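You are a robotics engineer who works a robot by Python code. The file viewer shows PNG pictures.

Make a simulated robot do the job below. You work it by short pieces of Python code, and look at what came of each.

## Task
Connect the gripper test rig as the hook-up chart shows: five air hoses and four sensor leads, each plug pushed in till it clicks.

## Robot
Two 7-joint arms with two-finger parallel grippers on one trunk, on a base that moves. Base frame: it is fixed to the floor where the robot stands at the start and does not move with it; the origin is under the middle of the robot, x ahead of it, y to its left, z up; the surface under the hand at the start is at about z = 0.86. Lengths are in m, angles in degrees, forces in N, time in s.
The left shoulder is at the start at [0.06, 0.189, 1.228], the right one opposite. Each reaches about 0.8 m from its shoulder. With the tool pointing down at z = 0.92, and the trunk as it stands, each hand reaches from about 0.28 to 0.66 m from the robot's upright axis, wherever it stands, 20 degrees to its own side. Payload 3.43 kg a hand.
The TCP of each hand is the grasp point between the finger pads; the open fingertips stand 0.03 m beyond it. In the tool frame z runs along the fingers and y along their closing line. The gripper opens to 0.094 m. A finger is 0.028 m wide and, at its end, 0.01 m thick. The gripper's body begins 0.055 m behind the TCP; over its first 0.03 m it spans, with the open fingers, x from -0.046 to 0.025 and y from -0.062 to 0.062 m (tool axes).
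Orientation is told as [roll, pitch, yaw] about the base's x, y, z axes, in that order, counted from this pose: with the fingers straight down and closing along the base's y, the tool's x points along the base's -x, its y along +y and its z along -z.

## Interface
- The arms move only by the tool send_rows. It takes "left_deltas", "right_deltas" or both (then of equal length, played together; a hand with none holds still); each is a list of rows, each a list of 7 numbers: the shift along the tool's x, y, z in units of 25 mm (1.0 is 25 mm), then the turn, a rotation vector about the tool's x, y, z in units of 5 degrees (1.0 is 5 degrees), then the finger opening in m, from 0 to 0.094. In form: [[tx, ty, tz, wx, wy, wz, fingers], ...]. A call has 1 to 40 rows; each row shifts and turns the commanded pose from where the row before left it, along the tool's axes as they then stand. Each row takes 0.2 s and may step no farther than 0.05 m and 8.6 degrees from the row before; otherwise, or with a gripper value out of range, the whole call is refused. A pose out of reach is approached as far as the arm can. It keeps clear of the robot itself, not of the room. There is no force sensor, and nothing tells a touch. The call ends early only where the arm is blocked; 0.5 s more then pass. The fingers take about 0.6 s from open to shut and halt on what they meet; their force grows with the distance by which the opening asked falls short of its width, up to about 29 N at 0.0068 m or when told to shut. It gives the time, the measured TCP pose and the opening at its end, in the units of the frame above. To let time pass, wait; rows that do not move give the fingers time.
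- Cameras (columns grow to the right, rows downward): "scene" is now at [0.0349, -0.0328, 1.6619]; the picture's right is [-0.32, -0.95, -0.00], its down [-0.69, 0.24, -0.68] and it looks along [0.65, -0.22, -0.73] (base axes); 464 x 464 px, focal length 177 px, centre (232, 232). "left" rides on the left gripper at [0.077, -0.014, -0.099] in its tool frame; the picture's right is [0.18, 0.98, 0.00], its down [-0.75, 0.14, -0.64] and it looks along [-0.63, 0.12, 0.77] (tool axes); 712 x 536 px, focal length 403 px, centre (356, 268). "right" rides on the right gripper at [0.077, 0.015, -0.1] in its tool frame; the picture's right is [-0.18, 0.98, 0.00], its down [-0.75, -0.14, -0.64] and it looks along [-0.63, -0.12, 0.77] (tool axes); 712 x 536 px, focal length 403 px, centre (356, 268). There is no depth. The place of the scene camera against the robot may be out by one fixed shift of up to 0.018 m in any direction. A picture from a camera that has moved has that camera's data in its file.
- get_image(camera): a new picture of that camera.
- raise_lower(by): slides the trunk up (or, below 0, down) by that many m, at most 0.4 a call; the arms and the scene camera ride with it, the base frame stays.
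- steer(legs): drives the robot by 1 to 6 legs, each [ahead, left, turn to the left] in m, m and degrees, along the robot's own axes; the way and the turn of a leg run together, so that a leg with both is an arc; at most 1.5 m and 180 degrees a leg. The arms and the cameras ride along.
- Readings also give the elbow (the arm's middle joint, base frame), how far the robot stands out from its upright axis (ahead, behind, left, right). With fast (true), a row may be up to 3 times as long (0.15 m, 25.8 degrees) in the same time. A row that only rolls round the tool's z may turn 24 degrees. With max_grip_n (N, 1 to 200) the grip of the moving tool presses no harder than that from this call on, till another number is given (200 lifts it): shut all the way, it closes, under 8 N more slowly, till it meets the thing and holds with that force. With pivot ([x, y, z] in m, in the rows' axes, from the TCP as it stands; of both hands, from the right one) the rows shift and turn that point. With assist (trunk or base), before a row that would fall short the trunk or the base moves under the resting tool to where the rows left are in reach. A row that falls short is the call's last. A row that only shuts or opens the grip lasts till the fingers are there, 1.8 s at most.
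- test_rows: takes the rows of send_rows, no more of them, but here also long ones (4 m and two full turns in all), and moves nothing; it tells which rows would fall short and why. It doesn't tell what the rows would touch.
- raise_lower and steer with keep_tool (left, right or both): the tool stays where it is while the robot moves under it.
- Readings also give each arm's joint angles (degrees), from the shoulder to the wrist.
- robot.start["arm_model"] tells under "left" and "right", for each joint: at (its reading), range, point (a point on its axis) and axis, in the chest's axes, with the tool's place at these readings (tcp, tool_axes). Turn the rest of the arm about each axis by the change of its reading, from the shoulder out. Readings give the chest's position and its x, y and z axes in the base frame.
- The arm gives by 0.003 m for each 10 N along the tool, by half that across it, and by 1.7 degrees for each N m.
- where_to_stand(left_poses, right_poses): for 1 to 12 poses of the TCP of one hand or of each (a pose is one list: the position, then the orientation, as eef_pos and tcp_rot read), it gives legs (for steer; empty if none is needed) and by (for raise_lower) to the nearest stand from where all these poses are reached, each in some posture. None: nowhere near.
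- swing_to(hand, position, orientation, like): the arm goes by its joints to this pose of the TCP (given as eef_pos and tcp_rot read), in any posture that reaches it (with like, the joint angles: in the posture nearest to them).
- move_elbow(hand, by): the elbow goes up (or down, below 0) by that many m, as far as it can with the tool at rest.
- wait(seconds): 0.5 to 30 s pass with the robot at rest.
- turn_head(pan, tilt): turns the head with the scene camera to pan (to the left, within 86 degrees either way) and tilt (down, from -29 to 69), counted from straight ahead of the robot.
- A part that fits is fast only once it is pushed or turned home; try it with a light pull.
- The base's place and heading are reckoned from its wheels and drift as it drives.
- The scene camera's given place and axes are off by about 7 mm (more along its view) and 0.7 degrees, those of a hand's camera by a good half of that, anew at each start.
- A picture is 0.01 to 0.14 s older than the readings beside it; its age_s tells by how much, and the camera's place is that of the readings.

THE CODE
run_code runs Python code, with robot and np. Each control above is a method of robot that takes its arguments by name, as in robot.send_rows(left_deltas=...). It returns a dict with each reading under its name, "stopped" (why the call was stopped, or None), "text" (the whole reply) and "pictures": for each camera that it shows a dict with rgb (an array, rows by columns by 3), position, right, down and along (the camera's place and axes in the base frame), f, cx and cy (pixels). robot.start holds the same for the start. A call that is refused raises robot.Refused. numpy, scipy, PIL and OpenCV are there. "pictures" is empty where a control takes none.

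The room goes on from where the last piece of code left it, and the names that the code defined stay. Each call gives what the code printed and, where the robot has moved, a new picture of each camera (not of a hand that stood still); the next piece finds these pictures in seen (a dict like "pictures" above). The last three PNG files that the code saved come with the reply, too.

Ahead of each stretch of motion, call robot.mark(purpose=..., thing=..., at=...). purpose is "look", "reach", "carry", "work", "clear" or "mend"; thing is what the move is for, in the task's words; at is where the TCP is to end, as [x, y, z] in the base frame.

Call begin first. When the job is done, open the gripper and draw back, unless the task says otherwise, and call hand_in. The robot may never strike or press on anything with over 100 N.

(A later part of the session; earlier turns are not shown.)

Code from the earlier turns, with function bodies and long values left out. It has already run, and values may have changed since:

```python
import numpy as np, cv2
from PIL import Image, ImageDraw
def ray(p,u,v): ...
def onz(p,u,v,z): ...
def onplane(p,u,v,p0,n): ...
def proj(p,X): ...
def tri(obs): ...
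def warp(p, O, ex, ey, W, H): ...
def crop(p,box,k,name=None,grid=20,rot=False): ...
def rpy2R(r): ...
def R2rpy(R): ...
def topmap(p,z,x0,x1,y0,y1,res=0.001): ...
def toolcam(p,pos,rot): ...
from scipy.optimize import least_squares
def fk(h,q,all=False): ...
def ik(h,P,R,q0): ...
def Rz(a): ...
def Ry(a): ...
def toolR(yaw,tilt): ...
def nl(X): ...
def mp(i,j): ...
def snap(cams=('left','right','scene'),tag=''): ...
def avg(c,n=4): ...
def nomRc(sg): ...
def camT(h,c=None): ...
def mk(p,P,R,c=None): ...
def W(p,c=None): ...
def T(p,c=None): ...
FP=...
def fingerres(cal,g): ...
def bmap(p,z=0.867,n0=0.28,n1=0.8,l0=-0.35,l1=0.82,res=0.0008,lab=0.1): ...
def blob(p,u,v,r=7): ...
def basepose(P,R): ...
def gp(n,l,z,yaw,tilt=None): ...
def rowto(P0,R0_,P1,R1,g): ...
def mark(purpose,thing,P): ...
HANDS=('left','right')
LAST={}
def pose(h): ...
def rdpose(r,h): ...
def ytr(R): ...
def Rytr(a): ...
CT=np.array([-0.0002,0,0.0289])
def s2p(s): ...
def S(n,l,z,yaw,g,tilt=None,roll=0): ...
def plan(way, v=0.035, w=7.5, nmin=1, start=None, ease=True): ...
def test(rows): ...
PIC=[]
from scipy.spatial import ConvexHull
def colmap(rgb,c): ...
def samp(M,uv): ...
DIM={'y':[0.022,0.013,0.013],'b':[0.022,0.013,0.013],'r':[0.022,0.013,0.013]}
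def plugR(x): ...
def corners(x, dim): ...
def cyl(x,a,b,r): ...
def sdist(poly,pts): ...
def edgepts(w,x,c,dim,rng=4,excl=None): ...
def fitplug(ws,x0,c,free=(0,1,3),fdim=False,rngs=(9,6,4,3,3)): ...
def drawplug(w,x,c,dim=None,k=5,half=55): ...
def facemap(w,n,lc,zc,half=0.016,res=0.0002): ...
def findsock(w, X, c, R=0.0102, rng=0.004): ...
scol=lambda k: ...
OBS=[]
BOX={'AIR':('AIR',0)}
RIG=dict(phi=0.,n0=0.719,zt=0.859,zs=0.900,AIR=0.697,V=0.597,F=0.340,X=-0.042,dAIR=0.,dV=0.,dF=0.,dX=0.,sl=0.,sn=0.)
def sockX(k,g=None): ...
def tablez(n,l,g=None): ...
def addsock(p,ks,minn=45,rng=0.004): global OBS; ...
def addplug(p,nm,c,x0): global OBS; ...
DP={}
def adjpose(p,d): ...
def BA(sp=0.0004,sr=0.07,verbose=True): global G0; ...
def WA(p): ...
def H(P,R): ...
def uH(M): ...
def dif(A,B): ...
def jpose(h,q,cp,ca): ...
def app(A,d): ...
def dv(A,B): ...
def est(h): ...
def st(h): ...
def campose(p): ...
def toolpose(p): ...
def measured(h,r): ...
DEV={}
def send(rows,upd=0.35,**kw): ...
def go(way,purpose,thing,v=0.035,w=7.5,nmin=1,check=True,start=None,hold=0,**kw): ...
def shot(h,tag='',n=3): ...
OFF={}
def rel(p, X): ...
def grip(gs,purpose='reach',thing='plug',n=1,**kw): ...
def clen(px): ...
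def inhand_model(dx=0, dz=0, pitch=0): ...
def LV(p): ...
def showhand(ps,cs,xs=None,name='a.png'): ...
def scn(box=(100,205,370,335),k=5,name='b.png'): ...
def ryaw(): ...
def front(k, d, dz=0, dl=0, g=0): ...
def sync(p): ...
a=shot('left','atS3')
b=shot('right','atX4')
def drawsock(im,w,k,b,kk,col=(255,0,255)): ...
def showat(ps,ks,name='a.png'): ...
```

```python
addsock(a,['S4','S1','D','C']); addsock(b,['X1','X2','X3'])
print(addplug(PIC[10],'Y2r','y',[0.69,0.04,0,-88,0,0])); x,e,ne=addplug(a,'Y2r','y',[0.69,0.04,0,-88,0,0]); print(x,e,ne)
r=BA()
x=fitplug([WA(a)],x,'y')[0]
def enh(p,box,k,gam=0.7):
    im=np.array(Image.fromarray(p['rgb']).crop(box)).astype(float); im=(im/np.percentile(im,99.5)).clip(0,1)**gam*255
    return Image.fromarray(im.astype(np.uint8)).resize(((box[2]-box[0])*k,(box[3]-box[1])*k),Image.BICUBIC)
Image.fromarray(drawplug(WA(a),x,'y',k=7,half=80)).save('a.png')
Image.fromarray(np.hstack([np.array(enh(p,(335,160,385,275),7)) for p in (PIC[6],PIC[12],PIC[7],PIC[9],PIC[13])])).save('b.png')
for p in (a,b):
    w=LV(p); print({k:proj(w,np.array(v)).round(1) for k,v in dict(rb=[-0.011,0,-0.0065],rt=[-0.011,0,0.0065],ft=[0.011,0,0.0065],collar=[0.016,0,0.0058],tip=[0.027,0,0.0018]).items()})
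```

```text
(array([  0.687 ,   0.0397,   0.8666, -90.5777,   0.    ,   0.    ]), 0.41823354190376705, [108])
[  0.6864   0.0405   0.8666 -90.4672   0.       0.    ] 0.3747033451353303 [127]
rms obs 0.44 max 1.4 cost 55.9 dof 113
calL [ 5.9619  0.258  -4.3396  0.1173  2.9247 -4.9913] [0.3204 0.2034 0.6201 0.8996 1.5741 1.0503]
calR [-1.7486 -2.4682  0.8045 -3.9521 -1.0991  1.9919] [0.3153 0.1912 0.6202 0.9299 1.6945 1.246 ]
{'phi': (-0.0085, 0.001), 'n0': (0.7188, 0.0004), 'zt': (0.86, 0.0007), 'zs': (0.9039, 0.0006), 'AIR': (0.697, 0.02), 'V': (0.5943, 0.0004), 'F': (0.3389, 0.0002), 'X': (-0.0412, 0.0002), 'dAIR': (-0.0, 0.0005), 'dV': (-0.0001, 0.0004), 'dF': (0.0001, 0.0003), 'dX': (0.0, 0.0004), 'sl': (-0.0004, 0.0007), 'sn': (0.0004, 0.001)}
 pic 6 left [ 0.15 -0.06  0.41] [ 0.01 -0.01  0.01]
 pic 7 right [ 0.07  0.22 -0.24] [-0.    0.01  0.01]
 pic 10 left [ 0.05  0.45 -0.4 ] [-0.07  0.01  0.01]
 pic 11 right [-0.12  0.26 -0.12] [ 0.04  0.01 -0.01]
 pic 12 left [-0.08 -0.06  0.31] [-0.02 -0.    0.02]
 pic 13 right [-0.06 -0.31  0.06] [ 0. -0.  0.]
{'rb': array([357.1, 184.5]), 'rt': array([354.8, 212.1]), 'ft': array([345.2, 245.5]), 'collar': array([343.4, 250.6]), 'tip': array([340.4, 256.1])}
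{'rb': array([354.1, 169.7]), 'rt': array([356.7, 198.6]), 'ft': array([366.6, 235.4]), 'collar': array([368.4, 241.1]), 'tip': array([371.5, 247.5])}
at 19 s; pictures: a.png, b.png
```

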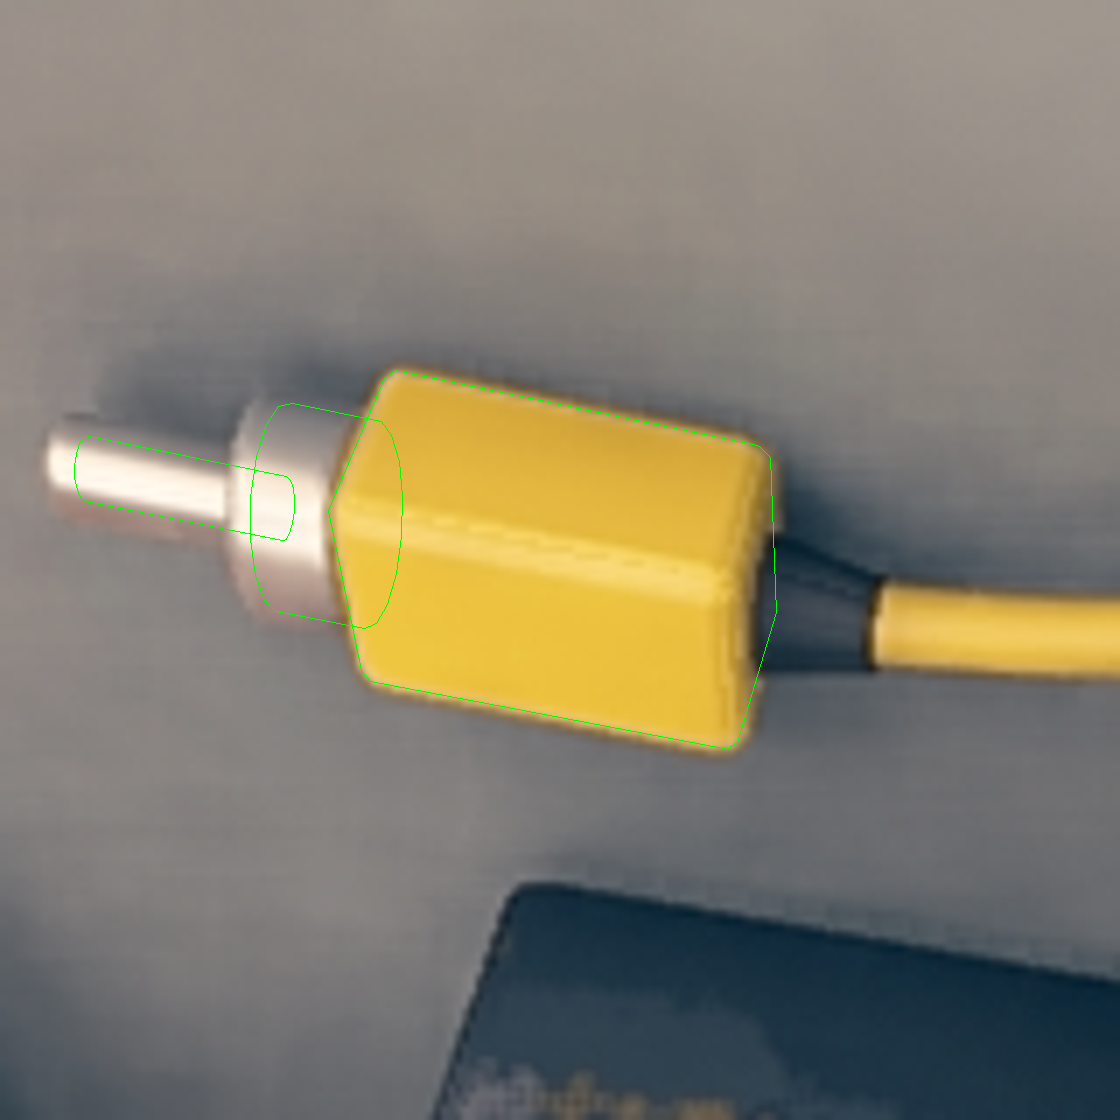

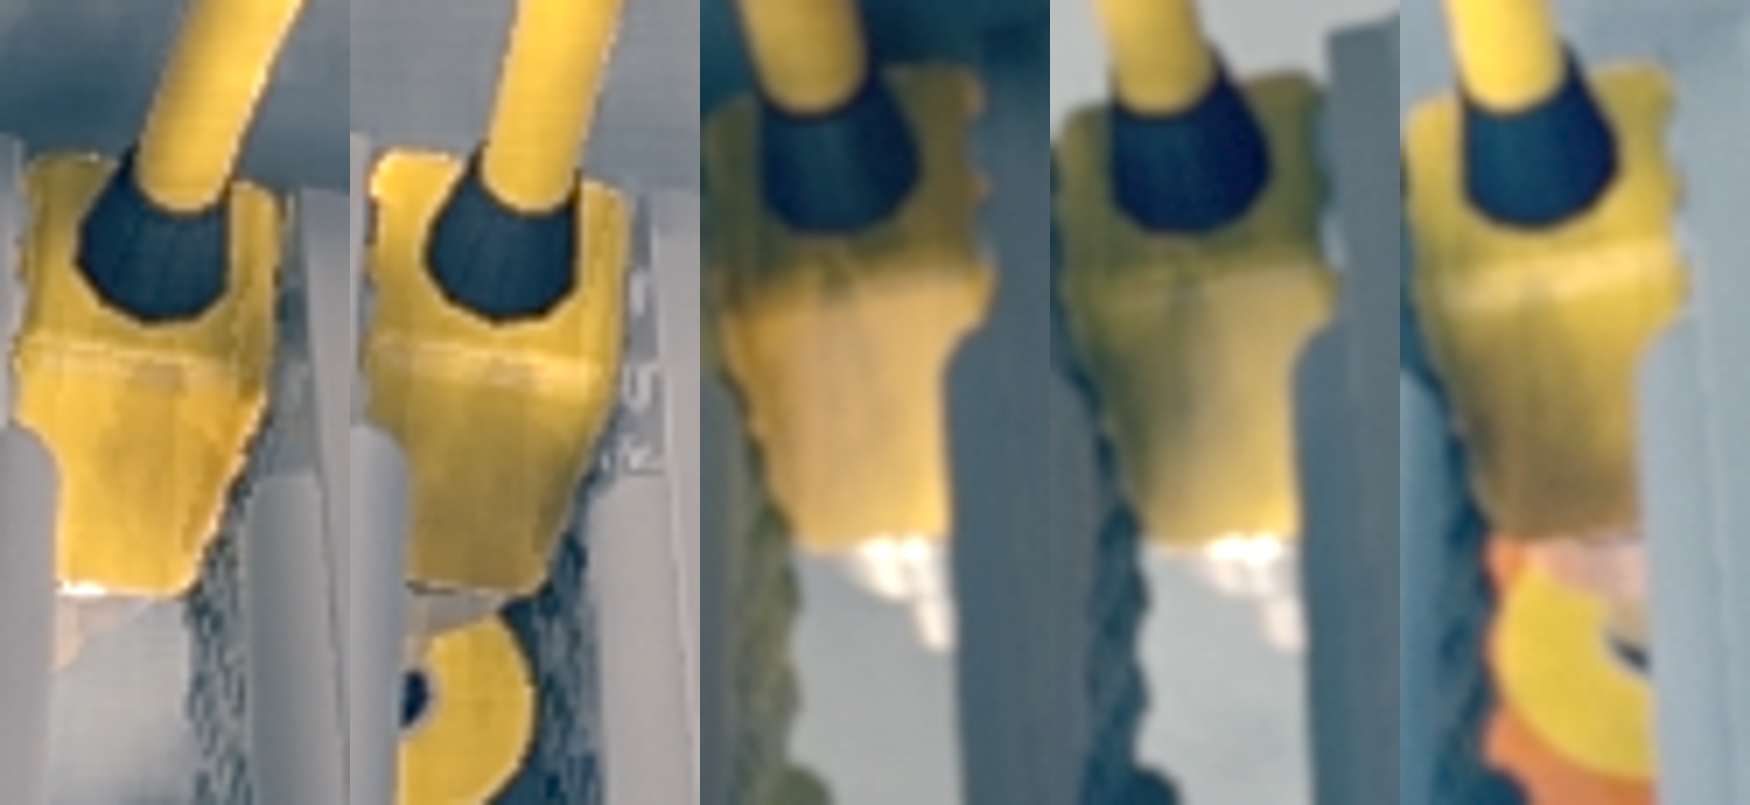

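```python
TIP=0.029
def front(k,d,dz=0,dl=0,g=0):
    X=sockX(k); a=np.radians(ryaw()); f=np.array([np.cos(a),np.sin(a),0])
    return S(*(X-f*(TIP+d)+[0,dl,dz]),ryaw(),g)
def drawplug(w,x,c,dim=None,k=5,half=55):
    dim=DIM[c] if dim is None else dim
    cu=proj(w,x[:3]); b=(int(cu[0])-half,int(cu[1])-half,int(cu[0])+half,int(cu[1])+half)
    a=np.array(Image.fromarray(w['rgb']).crop(b)).astype(float); a=(a/np.percentile(a,99.5)).clip(0,1)**0.8*255
    im=Image.fromarray(a.astype(np.uint8)).resize((2*half*k,)*2,Image.BICUBIC); d=ImageDraw.Draw(im)
    pr=0.003 if c=='y' else 0.004
    for pts in (corners(x,dim),cyl(x,0.011,0.017,0.006),cyl(x,0.017,TIP,pr)):
        uv=proj(w,pts); hv=(uv[ConvexHull(uv).vertices]-b[:2])*k
        d.line([tuple(q) for q in np.vstack([hv,hv[:1]])],fill=(0,255,0))
    return np.array(im)
def hulls(p):
    # outline of fingers, gripper body in the picture
    t=T(p); o=p.get('open',0.013)/2; out=[]
    for sg in(-1,1):
        out.append(proj(t,np.array([[x,sg*(o+y),z] for x in(-.015,.015) for y,z in((-.001,.031),(.011,.031),(.018,.012),(.026,-.06),(-.002,-.06))])))
    return out
def seesocks(p,rng=0.003,minn=45):
    w=W(p); out={}; hs=hulls(p); sc_=np.array(FP[p['cam']][4:]); m,c=np.polyfit(sc_[:,0],sc_[:,1],1)
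    for k in BOX:
        X=sockX(k)
        if (X-w['position'])@w['along']<0.03: continue
        u,v=proj(w,X)
        if not(12<u<700 and 12<v<m*u+c-50): continue
        if min(sdist(h_,np.array([[u,v]]))[0] for h_ in hs)<3 or sdist(np.vstack(hs),np.array([[u,v]]))[0]<0 and p.get('open',0)<0.03: continue
        if np.linalg.norm(X-w['position'])>0.33: continue
        f=findsock(w,X,scol(k),0.0105,rng)
        if f is None or f[2]<minn or abs(f[1]-10.5)>0.35: continue
        out[k]=(*proj(w,f[0]),0.3 if f[2]>55 else 0.6)
    return out
def vispose(p,add=True,sp=0.001,sr=0.1,rng=0.003):
    global OBS
    ob=seesocks(p,rng); ks=list(ob)
    if not ks: print('no sockets seen'); return None
    O=np.array([ob[k] for k in ks]); X=np.array([sockX(k) for k in ks]); sg=np.array([sp]*3+[np.radians(sr)]*3)
    r=least_squares(lambda d:np.r_[((proj(mk(p,*adjpose(p,d*sg)),X)-O[:,:2])/O[:,2:]).ravel(),d],np.zeros(6),loss='soft_l1',f_scale=2)
    d=r.x*sg; DP[p['id']]=d
    if add: OBS=[o for o in OBS if not(o[0]==p['id'] and o[1] in BOX)]+[(p['id'],k,*ob[k]) for k in ks]
    P,R=adjpose(p,d); P0,R0_=toolpose(p); dC=(P+R@CT)-(P0+R0_@CT)
    print(p['cam'],'vis',ks,'dC mm',np.round(dC*1000,2),'drot',np.round(np.degrees(d[3:]),2),'res %.2f'%np.sqrt(np.mean(r.fun[:-6]**2)))
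    return dC
for p in (a,b): vispose(p); sync(p)
print(st('left'),front('S3',0.004),st('right'),front('X4',0.004))
r=go({'left':[front('S3',0.002,0.0003),front('S3',-0.003,0.0003)],'right':[front('X4',0.002,-0.0005),front('X4',-0.003,-0.0005)]},'work','sensor lead plugs into S3 and X4',v=0.002,upd=0)
a=shot('left','inS3');b=shot('right','inX4')
for p in (a,b): vispose(p,add=False,sp=0.002)
showat([a,b],['S3','X4'])
```

```text
left vis ['C', 'D', 'S1', 'S4'] dC mm [-0.09 -0.06  0.33] drot [-0.03 -0.    0.02] res 0.09
right vis ['X1', 'X2'] dC mm [-0.26 -0.44  0.19] drot [ 0.01 -0.    0.01] res 0.20
[ 0.6871  0.0989  0.9044  0.5453 20.0069 -0.0784  0.    ] [ 0.6871  0.0987  0.904   0.4863 20.      0.      0.    ] [ 0.6891 -0.1617  0.9049  0.4927 20.0411 -0.0493  0.    ] [ 0.6893 -0.1615  0.9041  0.4863 20.      0.      0.    ]
left 5 rows t=20.6 at [0.6941 0.0987 0.9043] [ 0.5 20.   0. ] dev [-0.2 -0.1  1.2] [0.5 0.  0.2] open 0.0127
right 5 rows t=20.6 at [ 0.6963 -0.1614  0.9036] [ 0.5 20.   0. ] dev [-0.9  0.2  0. ] [-0.1 -0.1 -0.1] open 0.0129
left vis ['C', 'D', 'S1', 'S4'] dC mm [-1.59  0.19  1.26] drot [ 0.32  0.   -0.03] res 0.51
right vis ['X1', 'X2', 'X3'] dC mm [-0.53  0.28 -0.35] drot [ 0.01  0.   -0.  ] res 0.15
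at 21 s; pictures: scene, right, left, a.png
```

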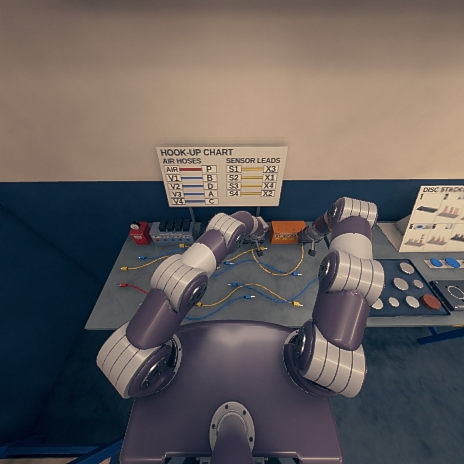

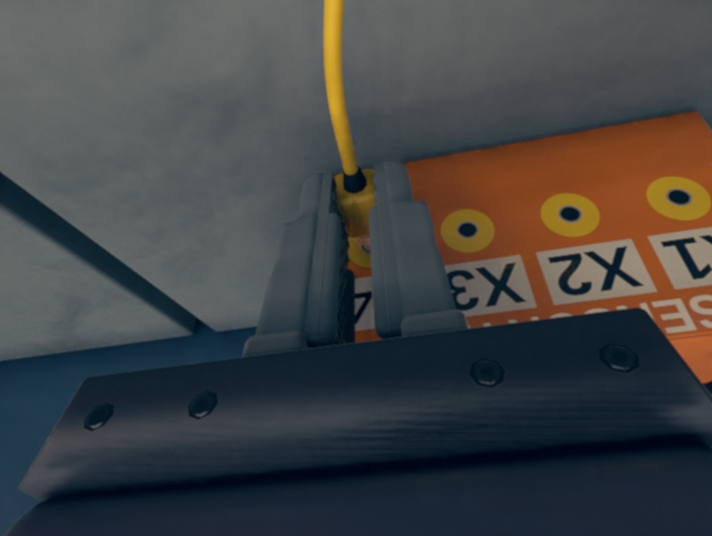

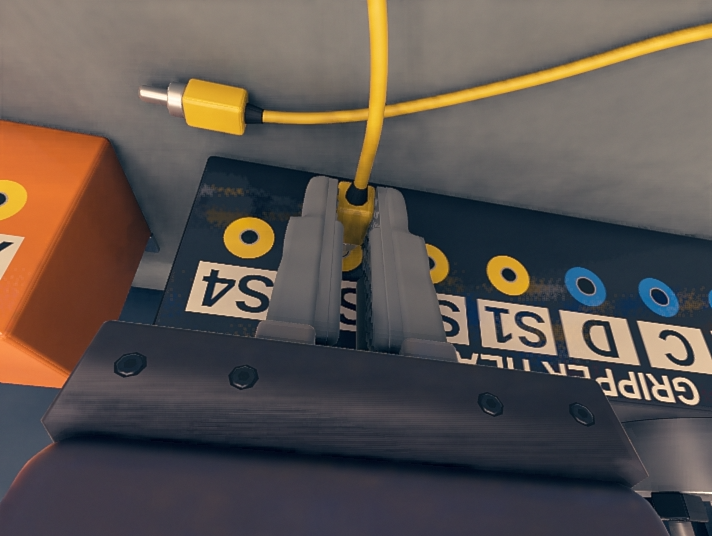

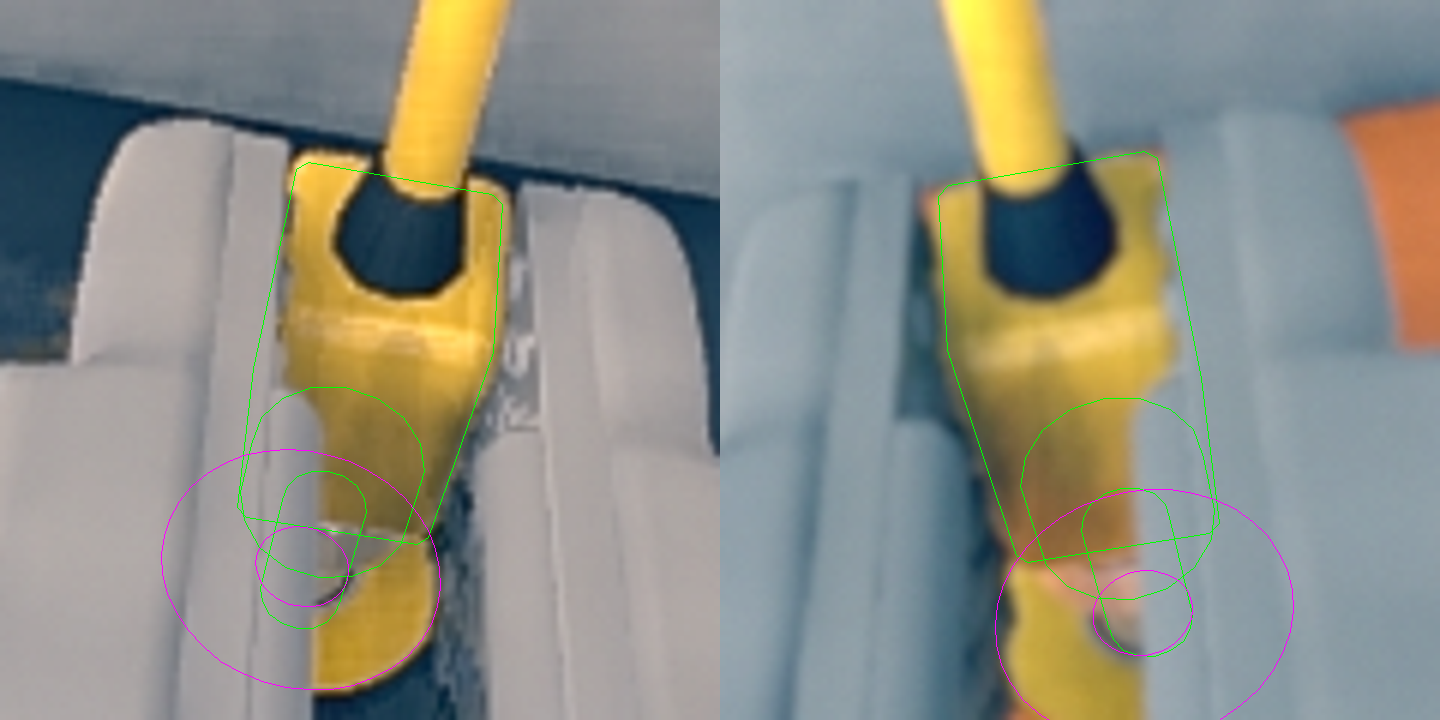

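```python
print(LAST['r']['text'])
r=go({'left':[front('S3',-0.006,0.0003)],'right':[front('X4',-0.006,-0.0005)]},'work','sensor lead plugs into S3 and X4',v=0.002,upd=0)
print(r['text'])
a=shot('left','inS3');b=shot('right','inX4')
for p in (a,b): vispose(p,add=False,sp=0.002,sr=0.2)
showat([a,b],['S3','X4'])
```

```text
time_s: 20.6
left_eef_pos: [0.5285, -0.4457, 0.9326]
left_tcp_rot: [0.5, -20.0, -47.9]
left_opening: 0.0127
left_joint angles: [-34.2, 63.9, 14.4, 57.4, -24.0, 30.0, 54.3]
left_elbow: [0.4524, -0.1809, 1.2962]
right_eef_pos: [0.3344, -0.6185, 0.93]
right_tcp_rot: [-0.2, -20.1, -47.9]
right_opening: 0.0129
right_joint angles: [21.6, 55.6, 15.6, 77.0, 29.9, 14.9, -50.1]
right_elbow: [0.2316, -0.4013, 1.3337]
left joints allow a turn about the tool's z of: [220.0, -120.0]
right joints allow a turn about the tool's z of: [220.0, -130.0]
trunk travel left (down, up): [-0.8, 0.19]
robot x, y, heading: [0.2292, 0.0412, -48.3]
stands out: [0.588, 0.253, 0.278, 0.414]
chest position: [0.2317, 0.0405, 1.2284]
chest axes: [[0.663, -0.7486, -0.0015], [0.7486, 0.663, 0.0012], [0.0001, -0.0019, 1.0]]
head pan, tilt: [0.0, 50.1]
left 2 rows t=21.3 at [0.6971 0.0987 0.9043] [ 0.5 20.   0. ] dev [-1.5 -0.3  1.7] [0.6 0.2 0.2] open 0.0127
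right 2 rows t=21.3 at [ 0.6993 -0.1614  0.9036] [ 0.5 20.   0. ] dev [-2.1  0.  -0.4] [-0.   0.1  0.1] open 0.0129
time_s: 21.3
left_eef_pos: [0.5281, -0.447, 0.9343]
left_tcp_rot: [0.6, -19.8, -47.9]
left_opening: 0.0127
left_joint angles: [-33.9, 64.7, 13.8, 56.7, -23.1, 30.7, 53.2]
left_elbow: [0.4506, -0.1811, 1.2952]
right_eef_pos: [0.3369, -0.6196, 0.9299]
right_tcp_rot: [0.0, -19.9, -47.7]
right_opening: 0.0129
right_joint angles: [21.4, 56.2, 14.7, 76.7, 28.3, 15.4, -48.4]
right_elbow: [0.2301, -0.4022, 1.3347]
left joints allow a turn about the tool's z of: [220.0, -120.0]
right joints allow a turn about the tool's z of: [220.0, -130.0]
trunk travel left (down, up): [-0.8, 0.19]
robot x, y, heading: [0.2292, 0.0412, -48.3]
stands out: [0.59, 0.253, 0.278, 0.414]
chest position: [0.2312, 0.0408, 1.2283]
chest axes: [[0.6629, -0.7487, -0.001], [0.7487, 0.6629, 0.0013], [-0.0003, -0.0016, 1.0]]
head pan, tilt: [0.0, 50.1]
left vis ['C', 'D', 'S1', 'S4'] dC mm [-2.21  0.13  1.09] drot [ 0.48  0.01 -0.01] res 0.25
right vis ['X1', 'X2', 'X3'] dC mm [-1.92  0.24 -0.36] drot [0.02 0.01 0.05] res 0.14
at 21 s; pictures: scene, a.png
```

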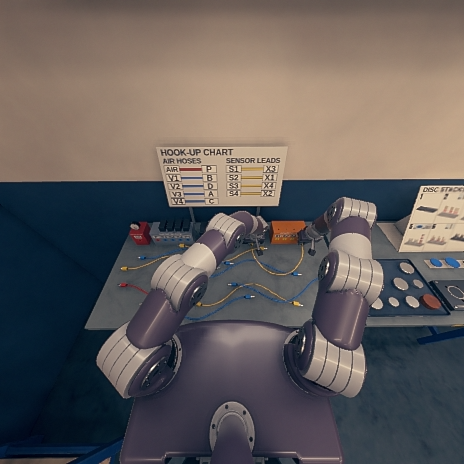

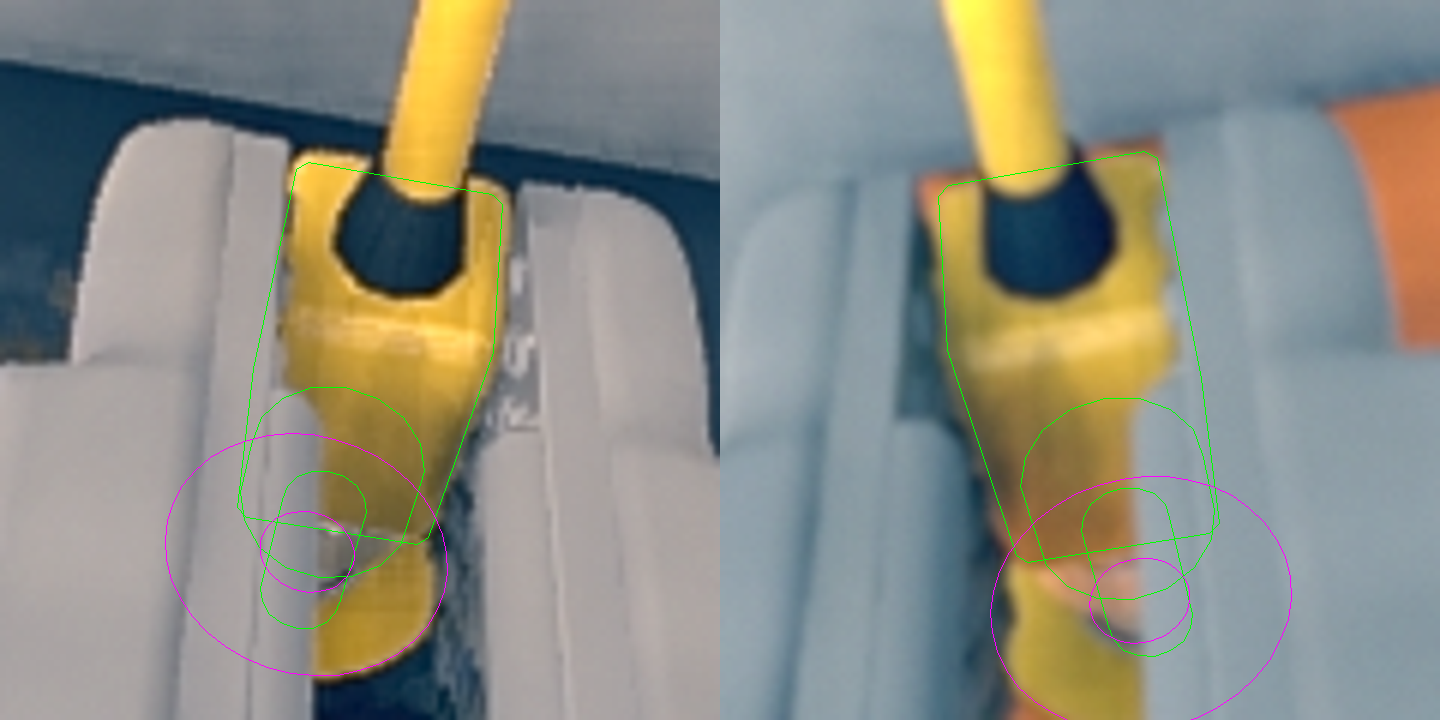

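```python
def depth(p,k,dC):
    P,R=toolpose(p); return (P+R@CT+dC-sockX(k))[0]+TIP
r=go({'left':[front('S3',-0.012,0.0008)],'right':[front('X4',-0.012,-0.0005)]},'work','sensor lead plugs into S3 and X4',v=0.002,upd=0)
a=shot('left','inS3');b=shot('right','inX4')
for p,k in ((a,'S3'),(b,'X4')): print('depth',depth(p,k,vispose(p,add=False,sp=0.003,sr=0.3,rng=0.004)))
print(r['chest position'])
showat([a,b],['S3','X4'])
```

```text
left 5 rows t=22.5 at [0.7031 0.0988 0.9048] [ 0.5 20.   0. ] dev [-5.4  0.2  0.4] [0.6 0.4 0.2] open 0.0127
right 5 rows t=22.5 at [ 0.7053 -0.1614  0.9036] [ 0.5 20.  -0. ] dev [-5.8  0.1  0.1] [-0.   0.2  0. ] open 0.0129
left vis ['C', 'D', 'S1', 'S4'] dC mm [-5.25  0.03  0.55] drot [0.62 0.02 0.11] res 0.23
depth 0.00675193639243896
right vis ['X1', 'X2', 'X3'] dC mm [-4.81  0.25 -0.48] drot [0.06 0.02 0.08] res 0.13
depth 0.007185921892304024
[0.2303, 0.0413, 1.2276]
at 23 s; pictures: scene, a.png
```

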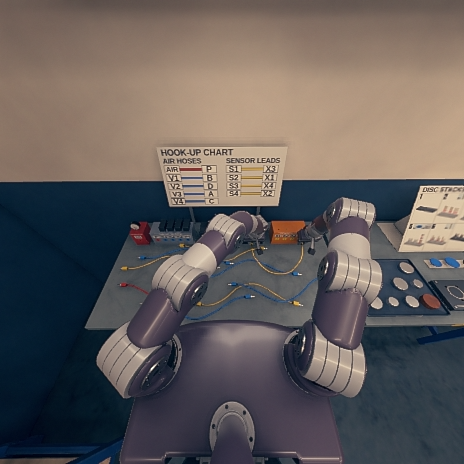

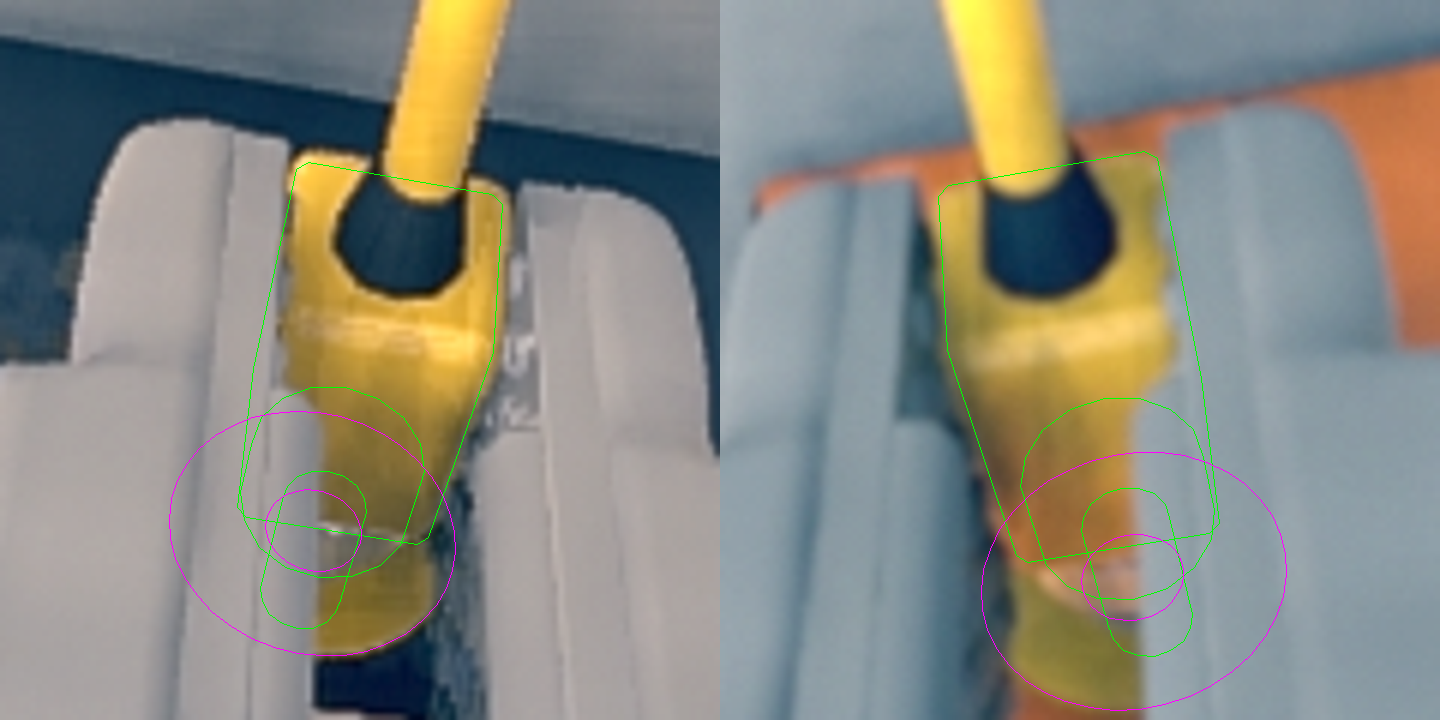

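```python
r=go({'left':[front('S3',-0.017,0.0008)],'right':[front('X4',-0.017,-0.0005)]},'work','sensor lead plugs into S3 and X4',v=0.002,upd=0)
a=shot('left','inS3');b=shot('right','inX4')
def vis2(p,k):
    # start from the raw reading, which shows the lag
    keep=p['pose']; p['pose']=app(p['pose'],DEV[p['cam']]); dC=vispose(p,add=False,sp=0.002,sr=0.2)
    P,R=adjpose(p,DP[p['id']]); e=P+R@CT-sockX(k); lag=(P+R@CT)-(keep[0]+keep[1]@CT)
    print('  ',k,'depth %.1f'%((e[0]+TIP)*1000),'off l,z',np.round(e[1:]*1000,1),'lag',np.round(lag*1000,1)); return e[0]+TIP,lag
for p,k in ((a,'S3'),(b,'X4')): vis2(p,k)
print(r['chest position'])
showat([a,b],['S3','X4'])
```

```text
left 4 rows t=23.8 at [0.7081 0.0988 0.9048] [ 0.5 20.   0. ] dev [-4.1 -0.3  0.6] [0.8 0.6 0.2] open 0.0127
right 4 rows t=23.8 at [ 0.7103 -0.1613  0.9036] [ 0.5 20.   0. ] dev [-4.7  0.3  0.2] [0.  0.4 0.1] open 0.0129
left vis ['C', 'D', 'S1', 'S4'] dC mm [-0.62 -0.14 -0.07] drot [-0.04  0.   -0.06] res 0.13
   S3 depth 12.0 off l,z [-0.1  1.2] lag [-5.  -0.   0.4]
right vis ['X1', 'X2', 'X3'] dC mm [-0.15 -0.18 -0.17] drot [ 0.04  0.   -0.02] res 0.13
   X4 depth 12.0 off l,z [ 0.  -0.6] lag [-5.   0.1 -0.1]
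[0.2301, 0.0417, 1.2276]
at 24 s; pictures: scene, right, left, a.png
```

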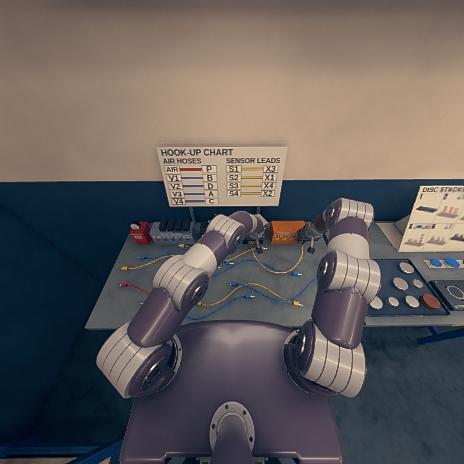

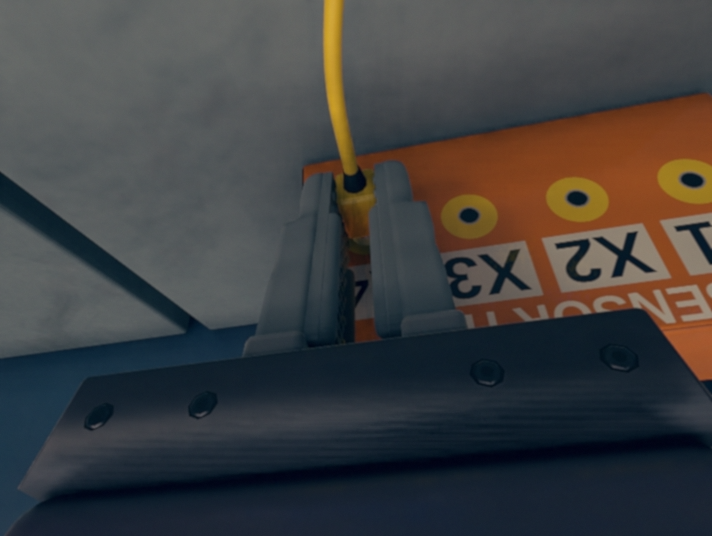

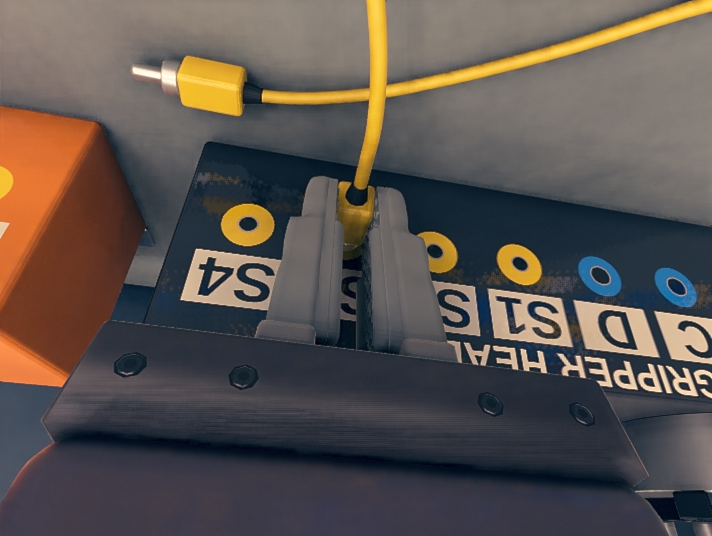

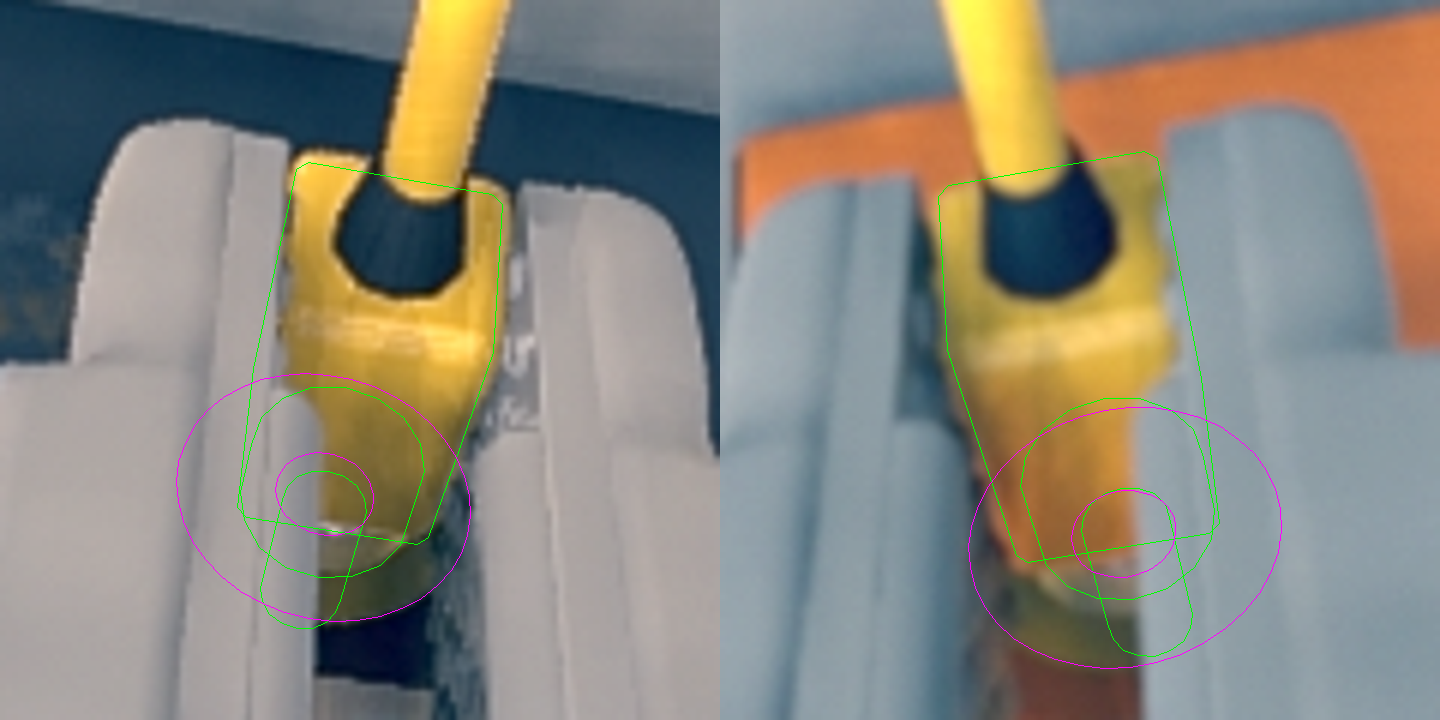

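```python
r=go({'left':[front('S3',-0.0195,0.0008)],'right':[front('X4',-0.0195,-0.0005)]},'work','sensor lead plugs into S3 and X4',v=0.002,upd=0)
a=shot('left','inS3');b=shot('right','inX4')
for p,k in ((a,'S3'),(b,'X4')): vis2(p,k)
print(r['chest position'])
showat([a,b],['S3','X4'])
```

```text
left 2 rows t=24.2 at [0.7106 0.0989 0.9048] [ 0.5 20.   0. ] dev [-6.1 -0.3  0.6] [0.8 0.7 0.2] open 0.0127
right 2 rows t=24.2 at [ 0.7128 -0.1613  0.9036] [ 0.5 20.   0. ] dev [-7.3  0.6 -0.3] [0.1 0.5 0.1] open 0.0129
left vis ['C', 'D', 'S1', 'S4'] dC mm [-0.67 -0.13 -0.03] drot [-0.04  0.   -0.06] res 0.14
   S3 depth 12.4 off l,z [-0.1  1.3] lag [-7.1 -0.1  0.5]
right vis ['X1', 'X2', 'X3'] dC mm [ 0.14 -0.57  0.32] drot [ 0.02 -0.   -0.01] res 0.10
   X4 depth 12.1 off l,z [ 0.  -0.6] lag [-7.4  0.1 -0.1]
[0.2288, 0.043, 1.2279]
at 24 s; pictures: scene, a.png
```

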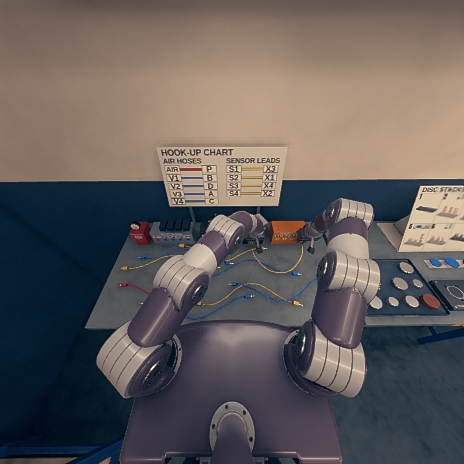

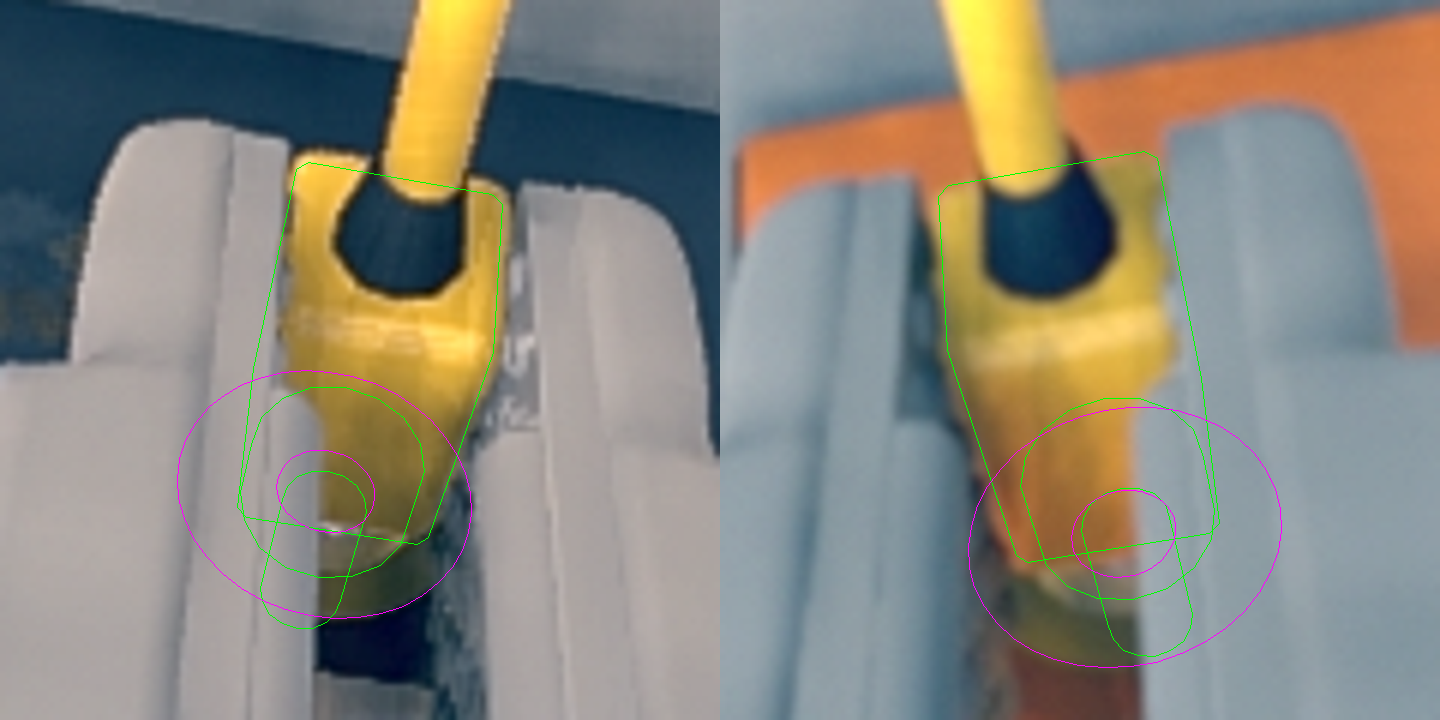

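```python
r=go({'left':[front('S3',-0.009,0.0008)],'right':[front('X4',-0.009,-0.0005)]},'work','light pull on the sensor lead plugs',v=0.004,upd=0)
a=shot('left','pullS3');b=shot('right','pullX4')
for p,k in ((a,'S3'),(b,'X4')): vis2(p,k)
print(r['chest position'])
showat([a,b],['S3','X4']); sc=scn()
```

```text
left 4 rows t=25.3 at [0.7001 0.0988 0.9048] [ 0.5 20.  -0. ] dev [ 3.1 -0.2  0.5] [ 0.5 -0.3  0.2] open 0.0127
right 4 rows t=25.3 at [ 0.7023 -0.1614  0.9036] [ 0.5 20.  -0. ] dev [2.8 0.6 0.1] [ 0.  -0.2  0.2] open 0.0129
left vis ['C', 'D', 'S1', 'S4'] dC mm [ 0.09 -0.01 -0.41] drot [ 0.02  0.   -0.03] res 0.08
   S3 depth 12.3 off l,z [-0.1  0.9] lag [3.3 0.  0.1]
right vis ['X1', 'X2', 'X3'] dC mm [ 0.28 -0.46 -0.62] drot [-0.    0.   -0.01] res 0.09
   X4 depth 12.2 off l,z [-0.  -0.9] lag [ 3.2  0.1 -0.5]
[0.2325, 0.039, 1.2275]
at 25 s; pictures: scene, a.png, b.png
```

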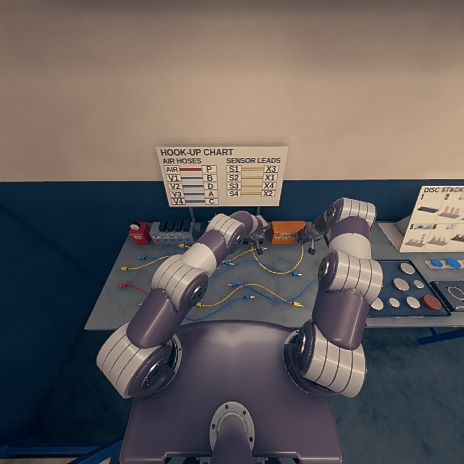

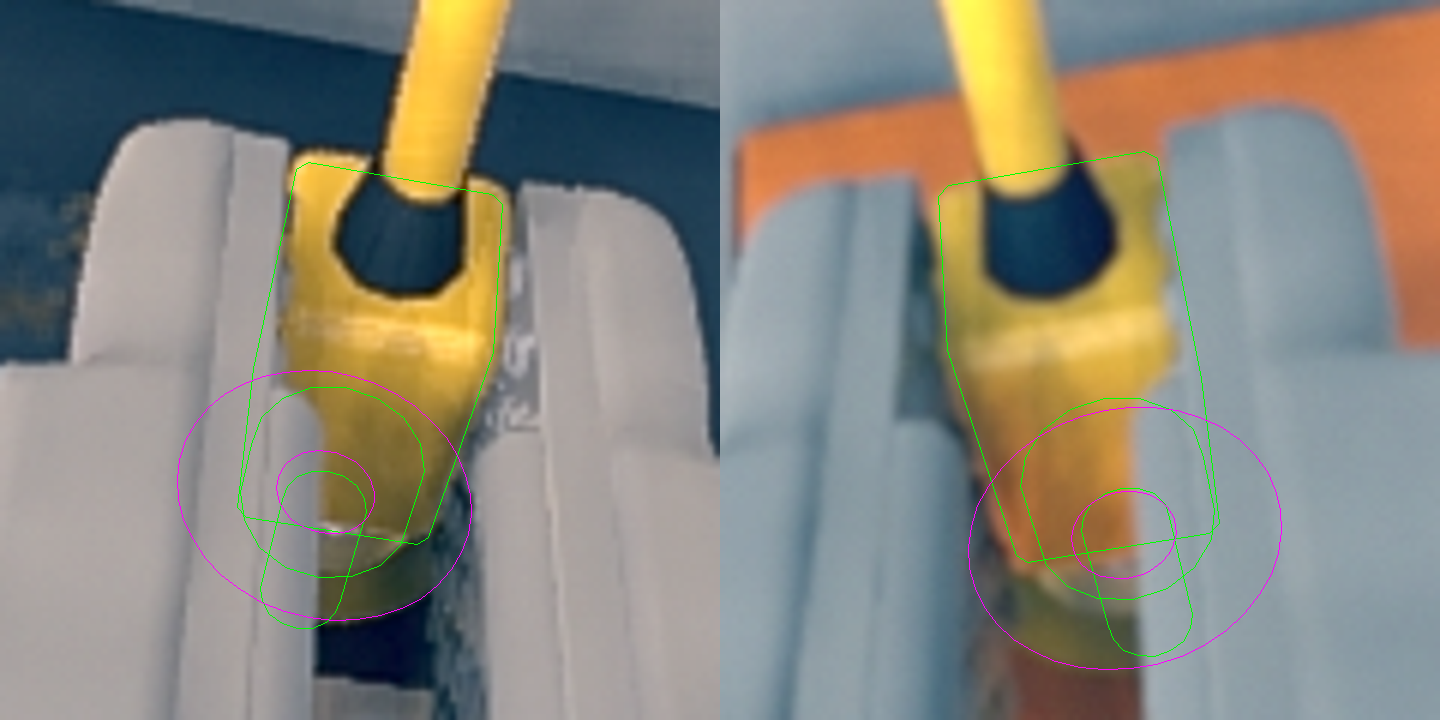

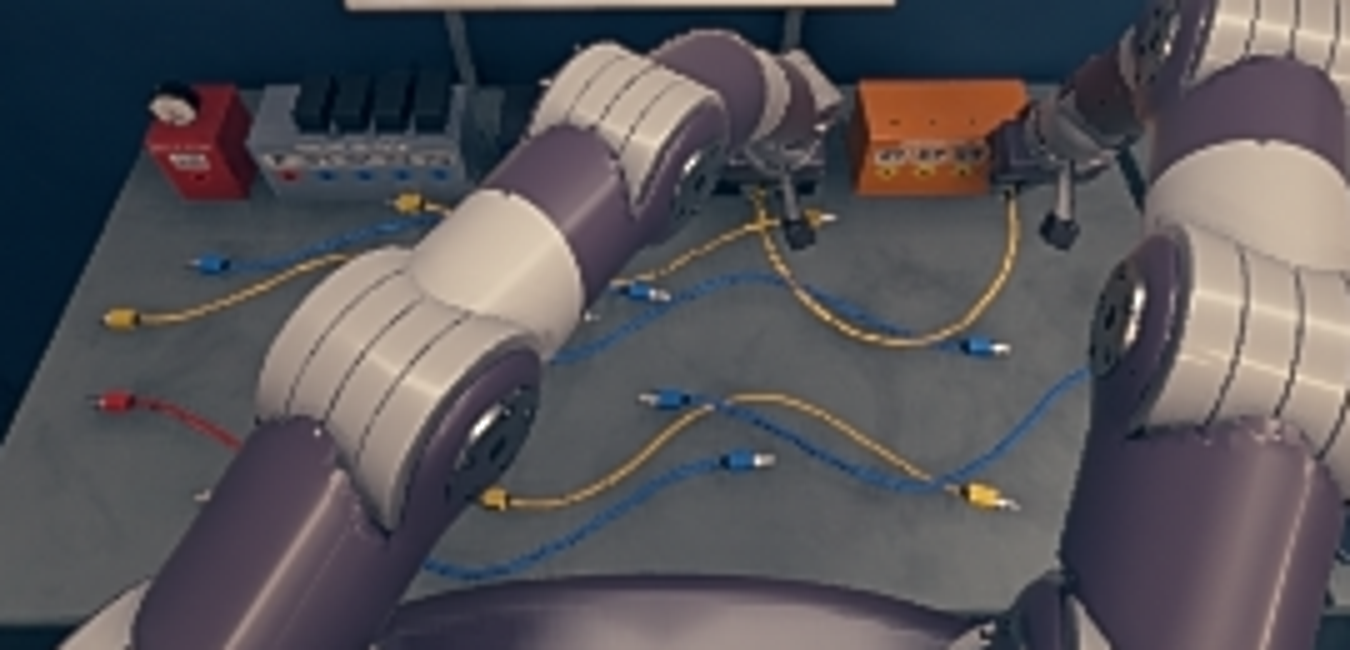

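```python
def release(hs,thing,g=0.023):
    h0=hs[0]; mark('clear',thing,est(h0)[0])
    r=send({h:[[0,0,0,0,0,0,g]] for h in hs},upd=0.0); print('open',[r[h+'_opening'] for h in hs])
def up(h,dz=0.035,dn=-0.012,g=0.025):
    s_=st(h); s_[2]+=dz; s_[0]+=dn; s_[6]=g; return s_
release(HANDS,'sensor lead plugs')
way={'left':[up('left'),S(0.62,0.36,0.965,35,0.03),S(0.57,0.69,0.94,85,0.03),S(0.566,0.724,0.90,90,0.03)],
     'right':[up('right'),S(0.62,-0.02,0.965,-30,0.03),S(0.575,0.26,0.94,-85,0.03),S(0.571,0.288,0.90,-90,0.03)]}
r=go(way,'reach','next sensor lead',v=[0.02,0.042,0.042,0.025])
a=shot('left','hovY1');b=shot('right','hovY1'); sc=scn()
```

```text
open [0.0229, 0.0226]
Traceback (most recent call last):
  File "code33", line 10, in <module>
    r=go(way,'reach','next sensor lead',v=[0.02,0.042,0.042,0.025])
RuntimeError: right hand would fall short: row 20, 21 (row 20: joint 6 at its end (1 is at the shoulder); short by 0.014 m and 2.0 degrees; the last pose is in reach with the trunk moved by 0.1 m; with assist the robot looks for a place from which the rows are in reach)
at 26 s; pictures: scene, right, left
```

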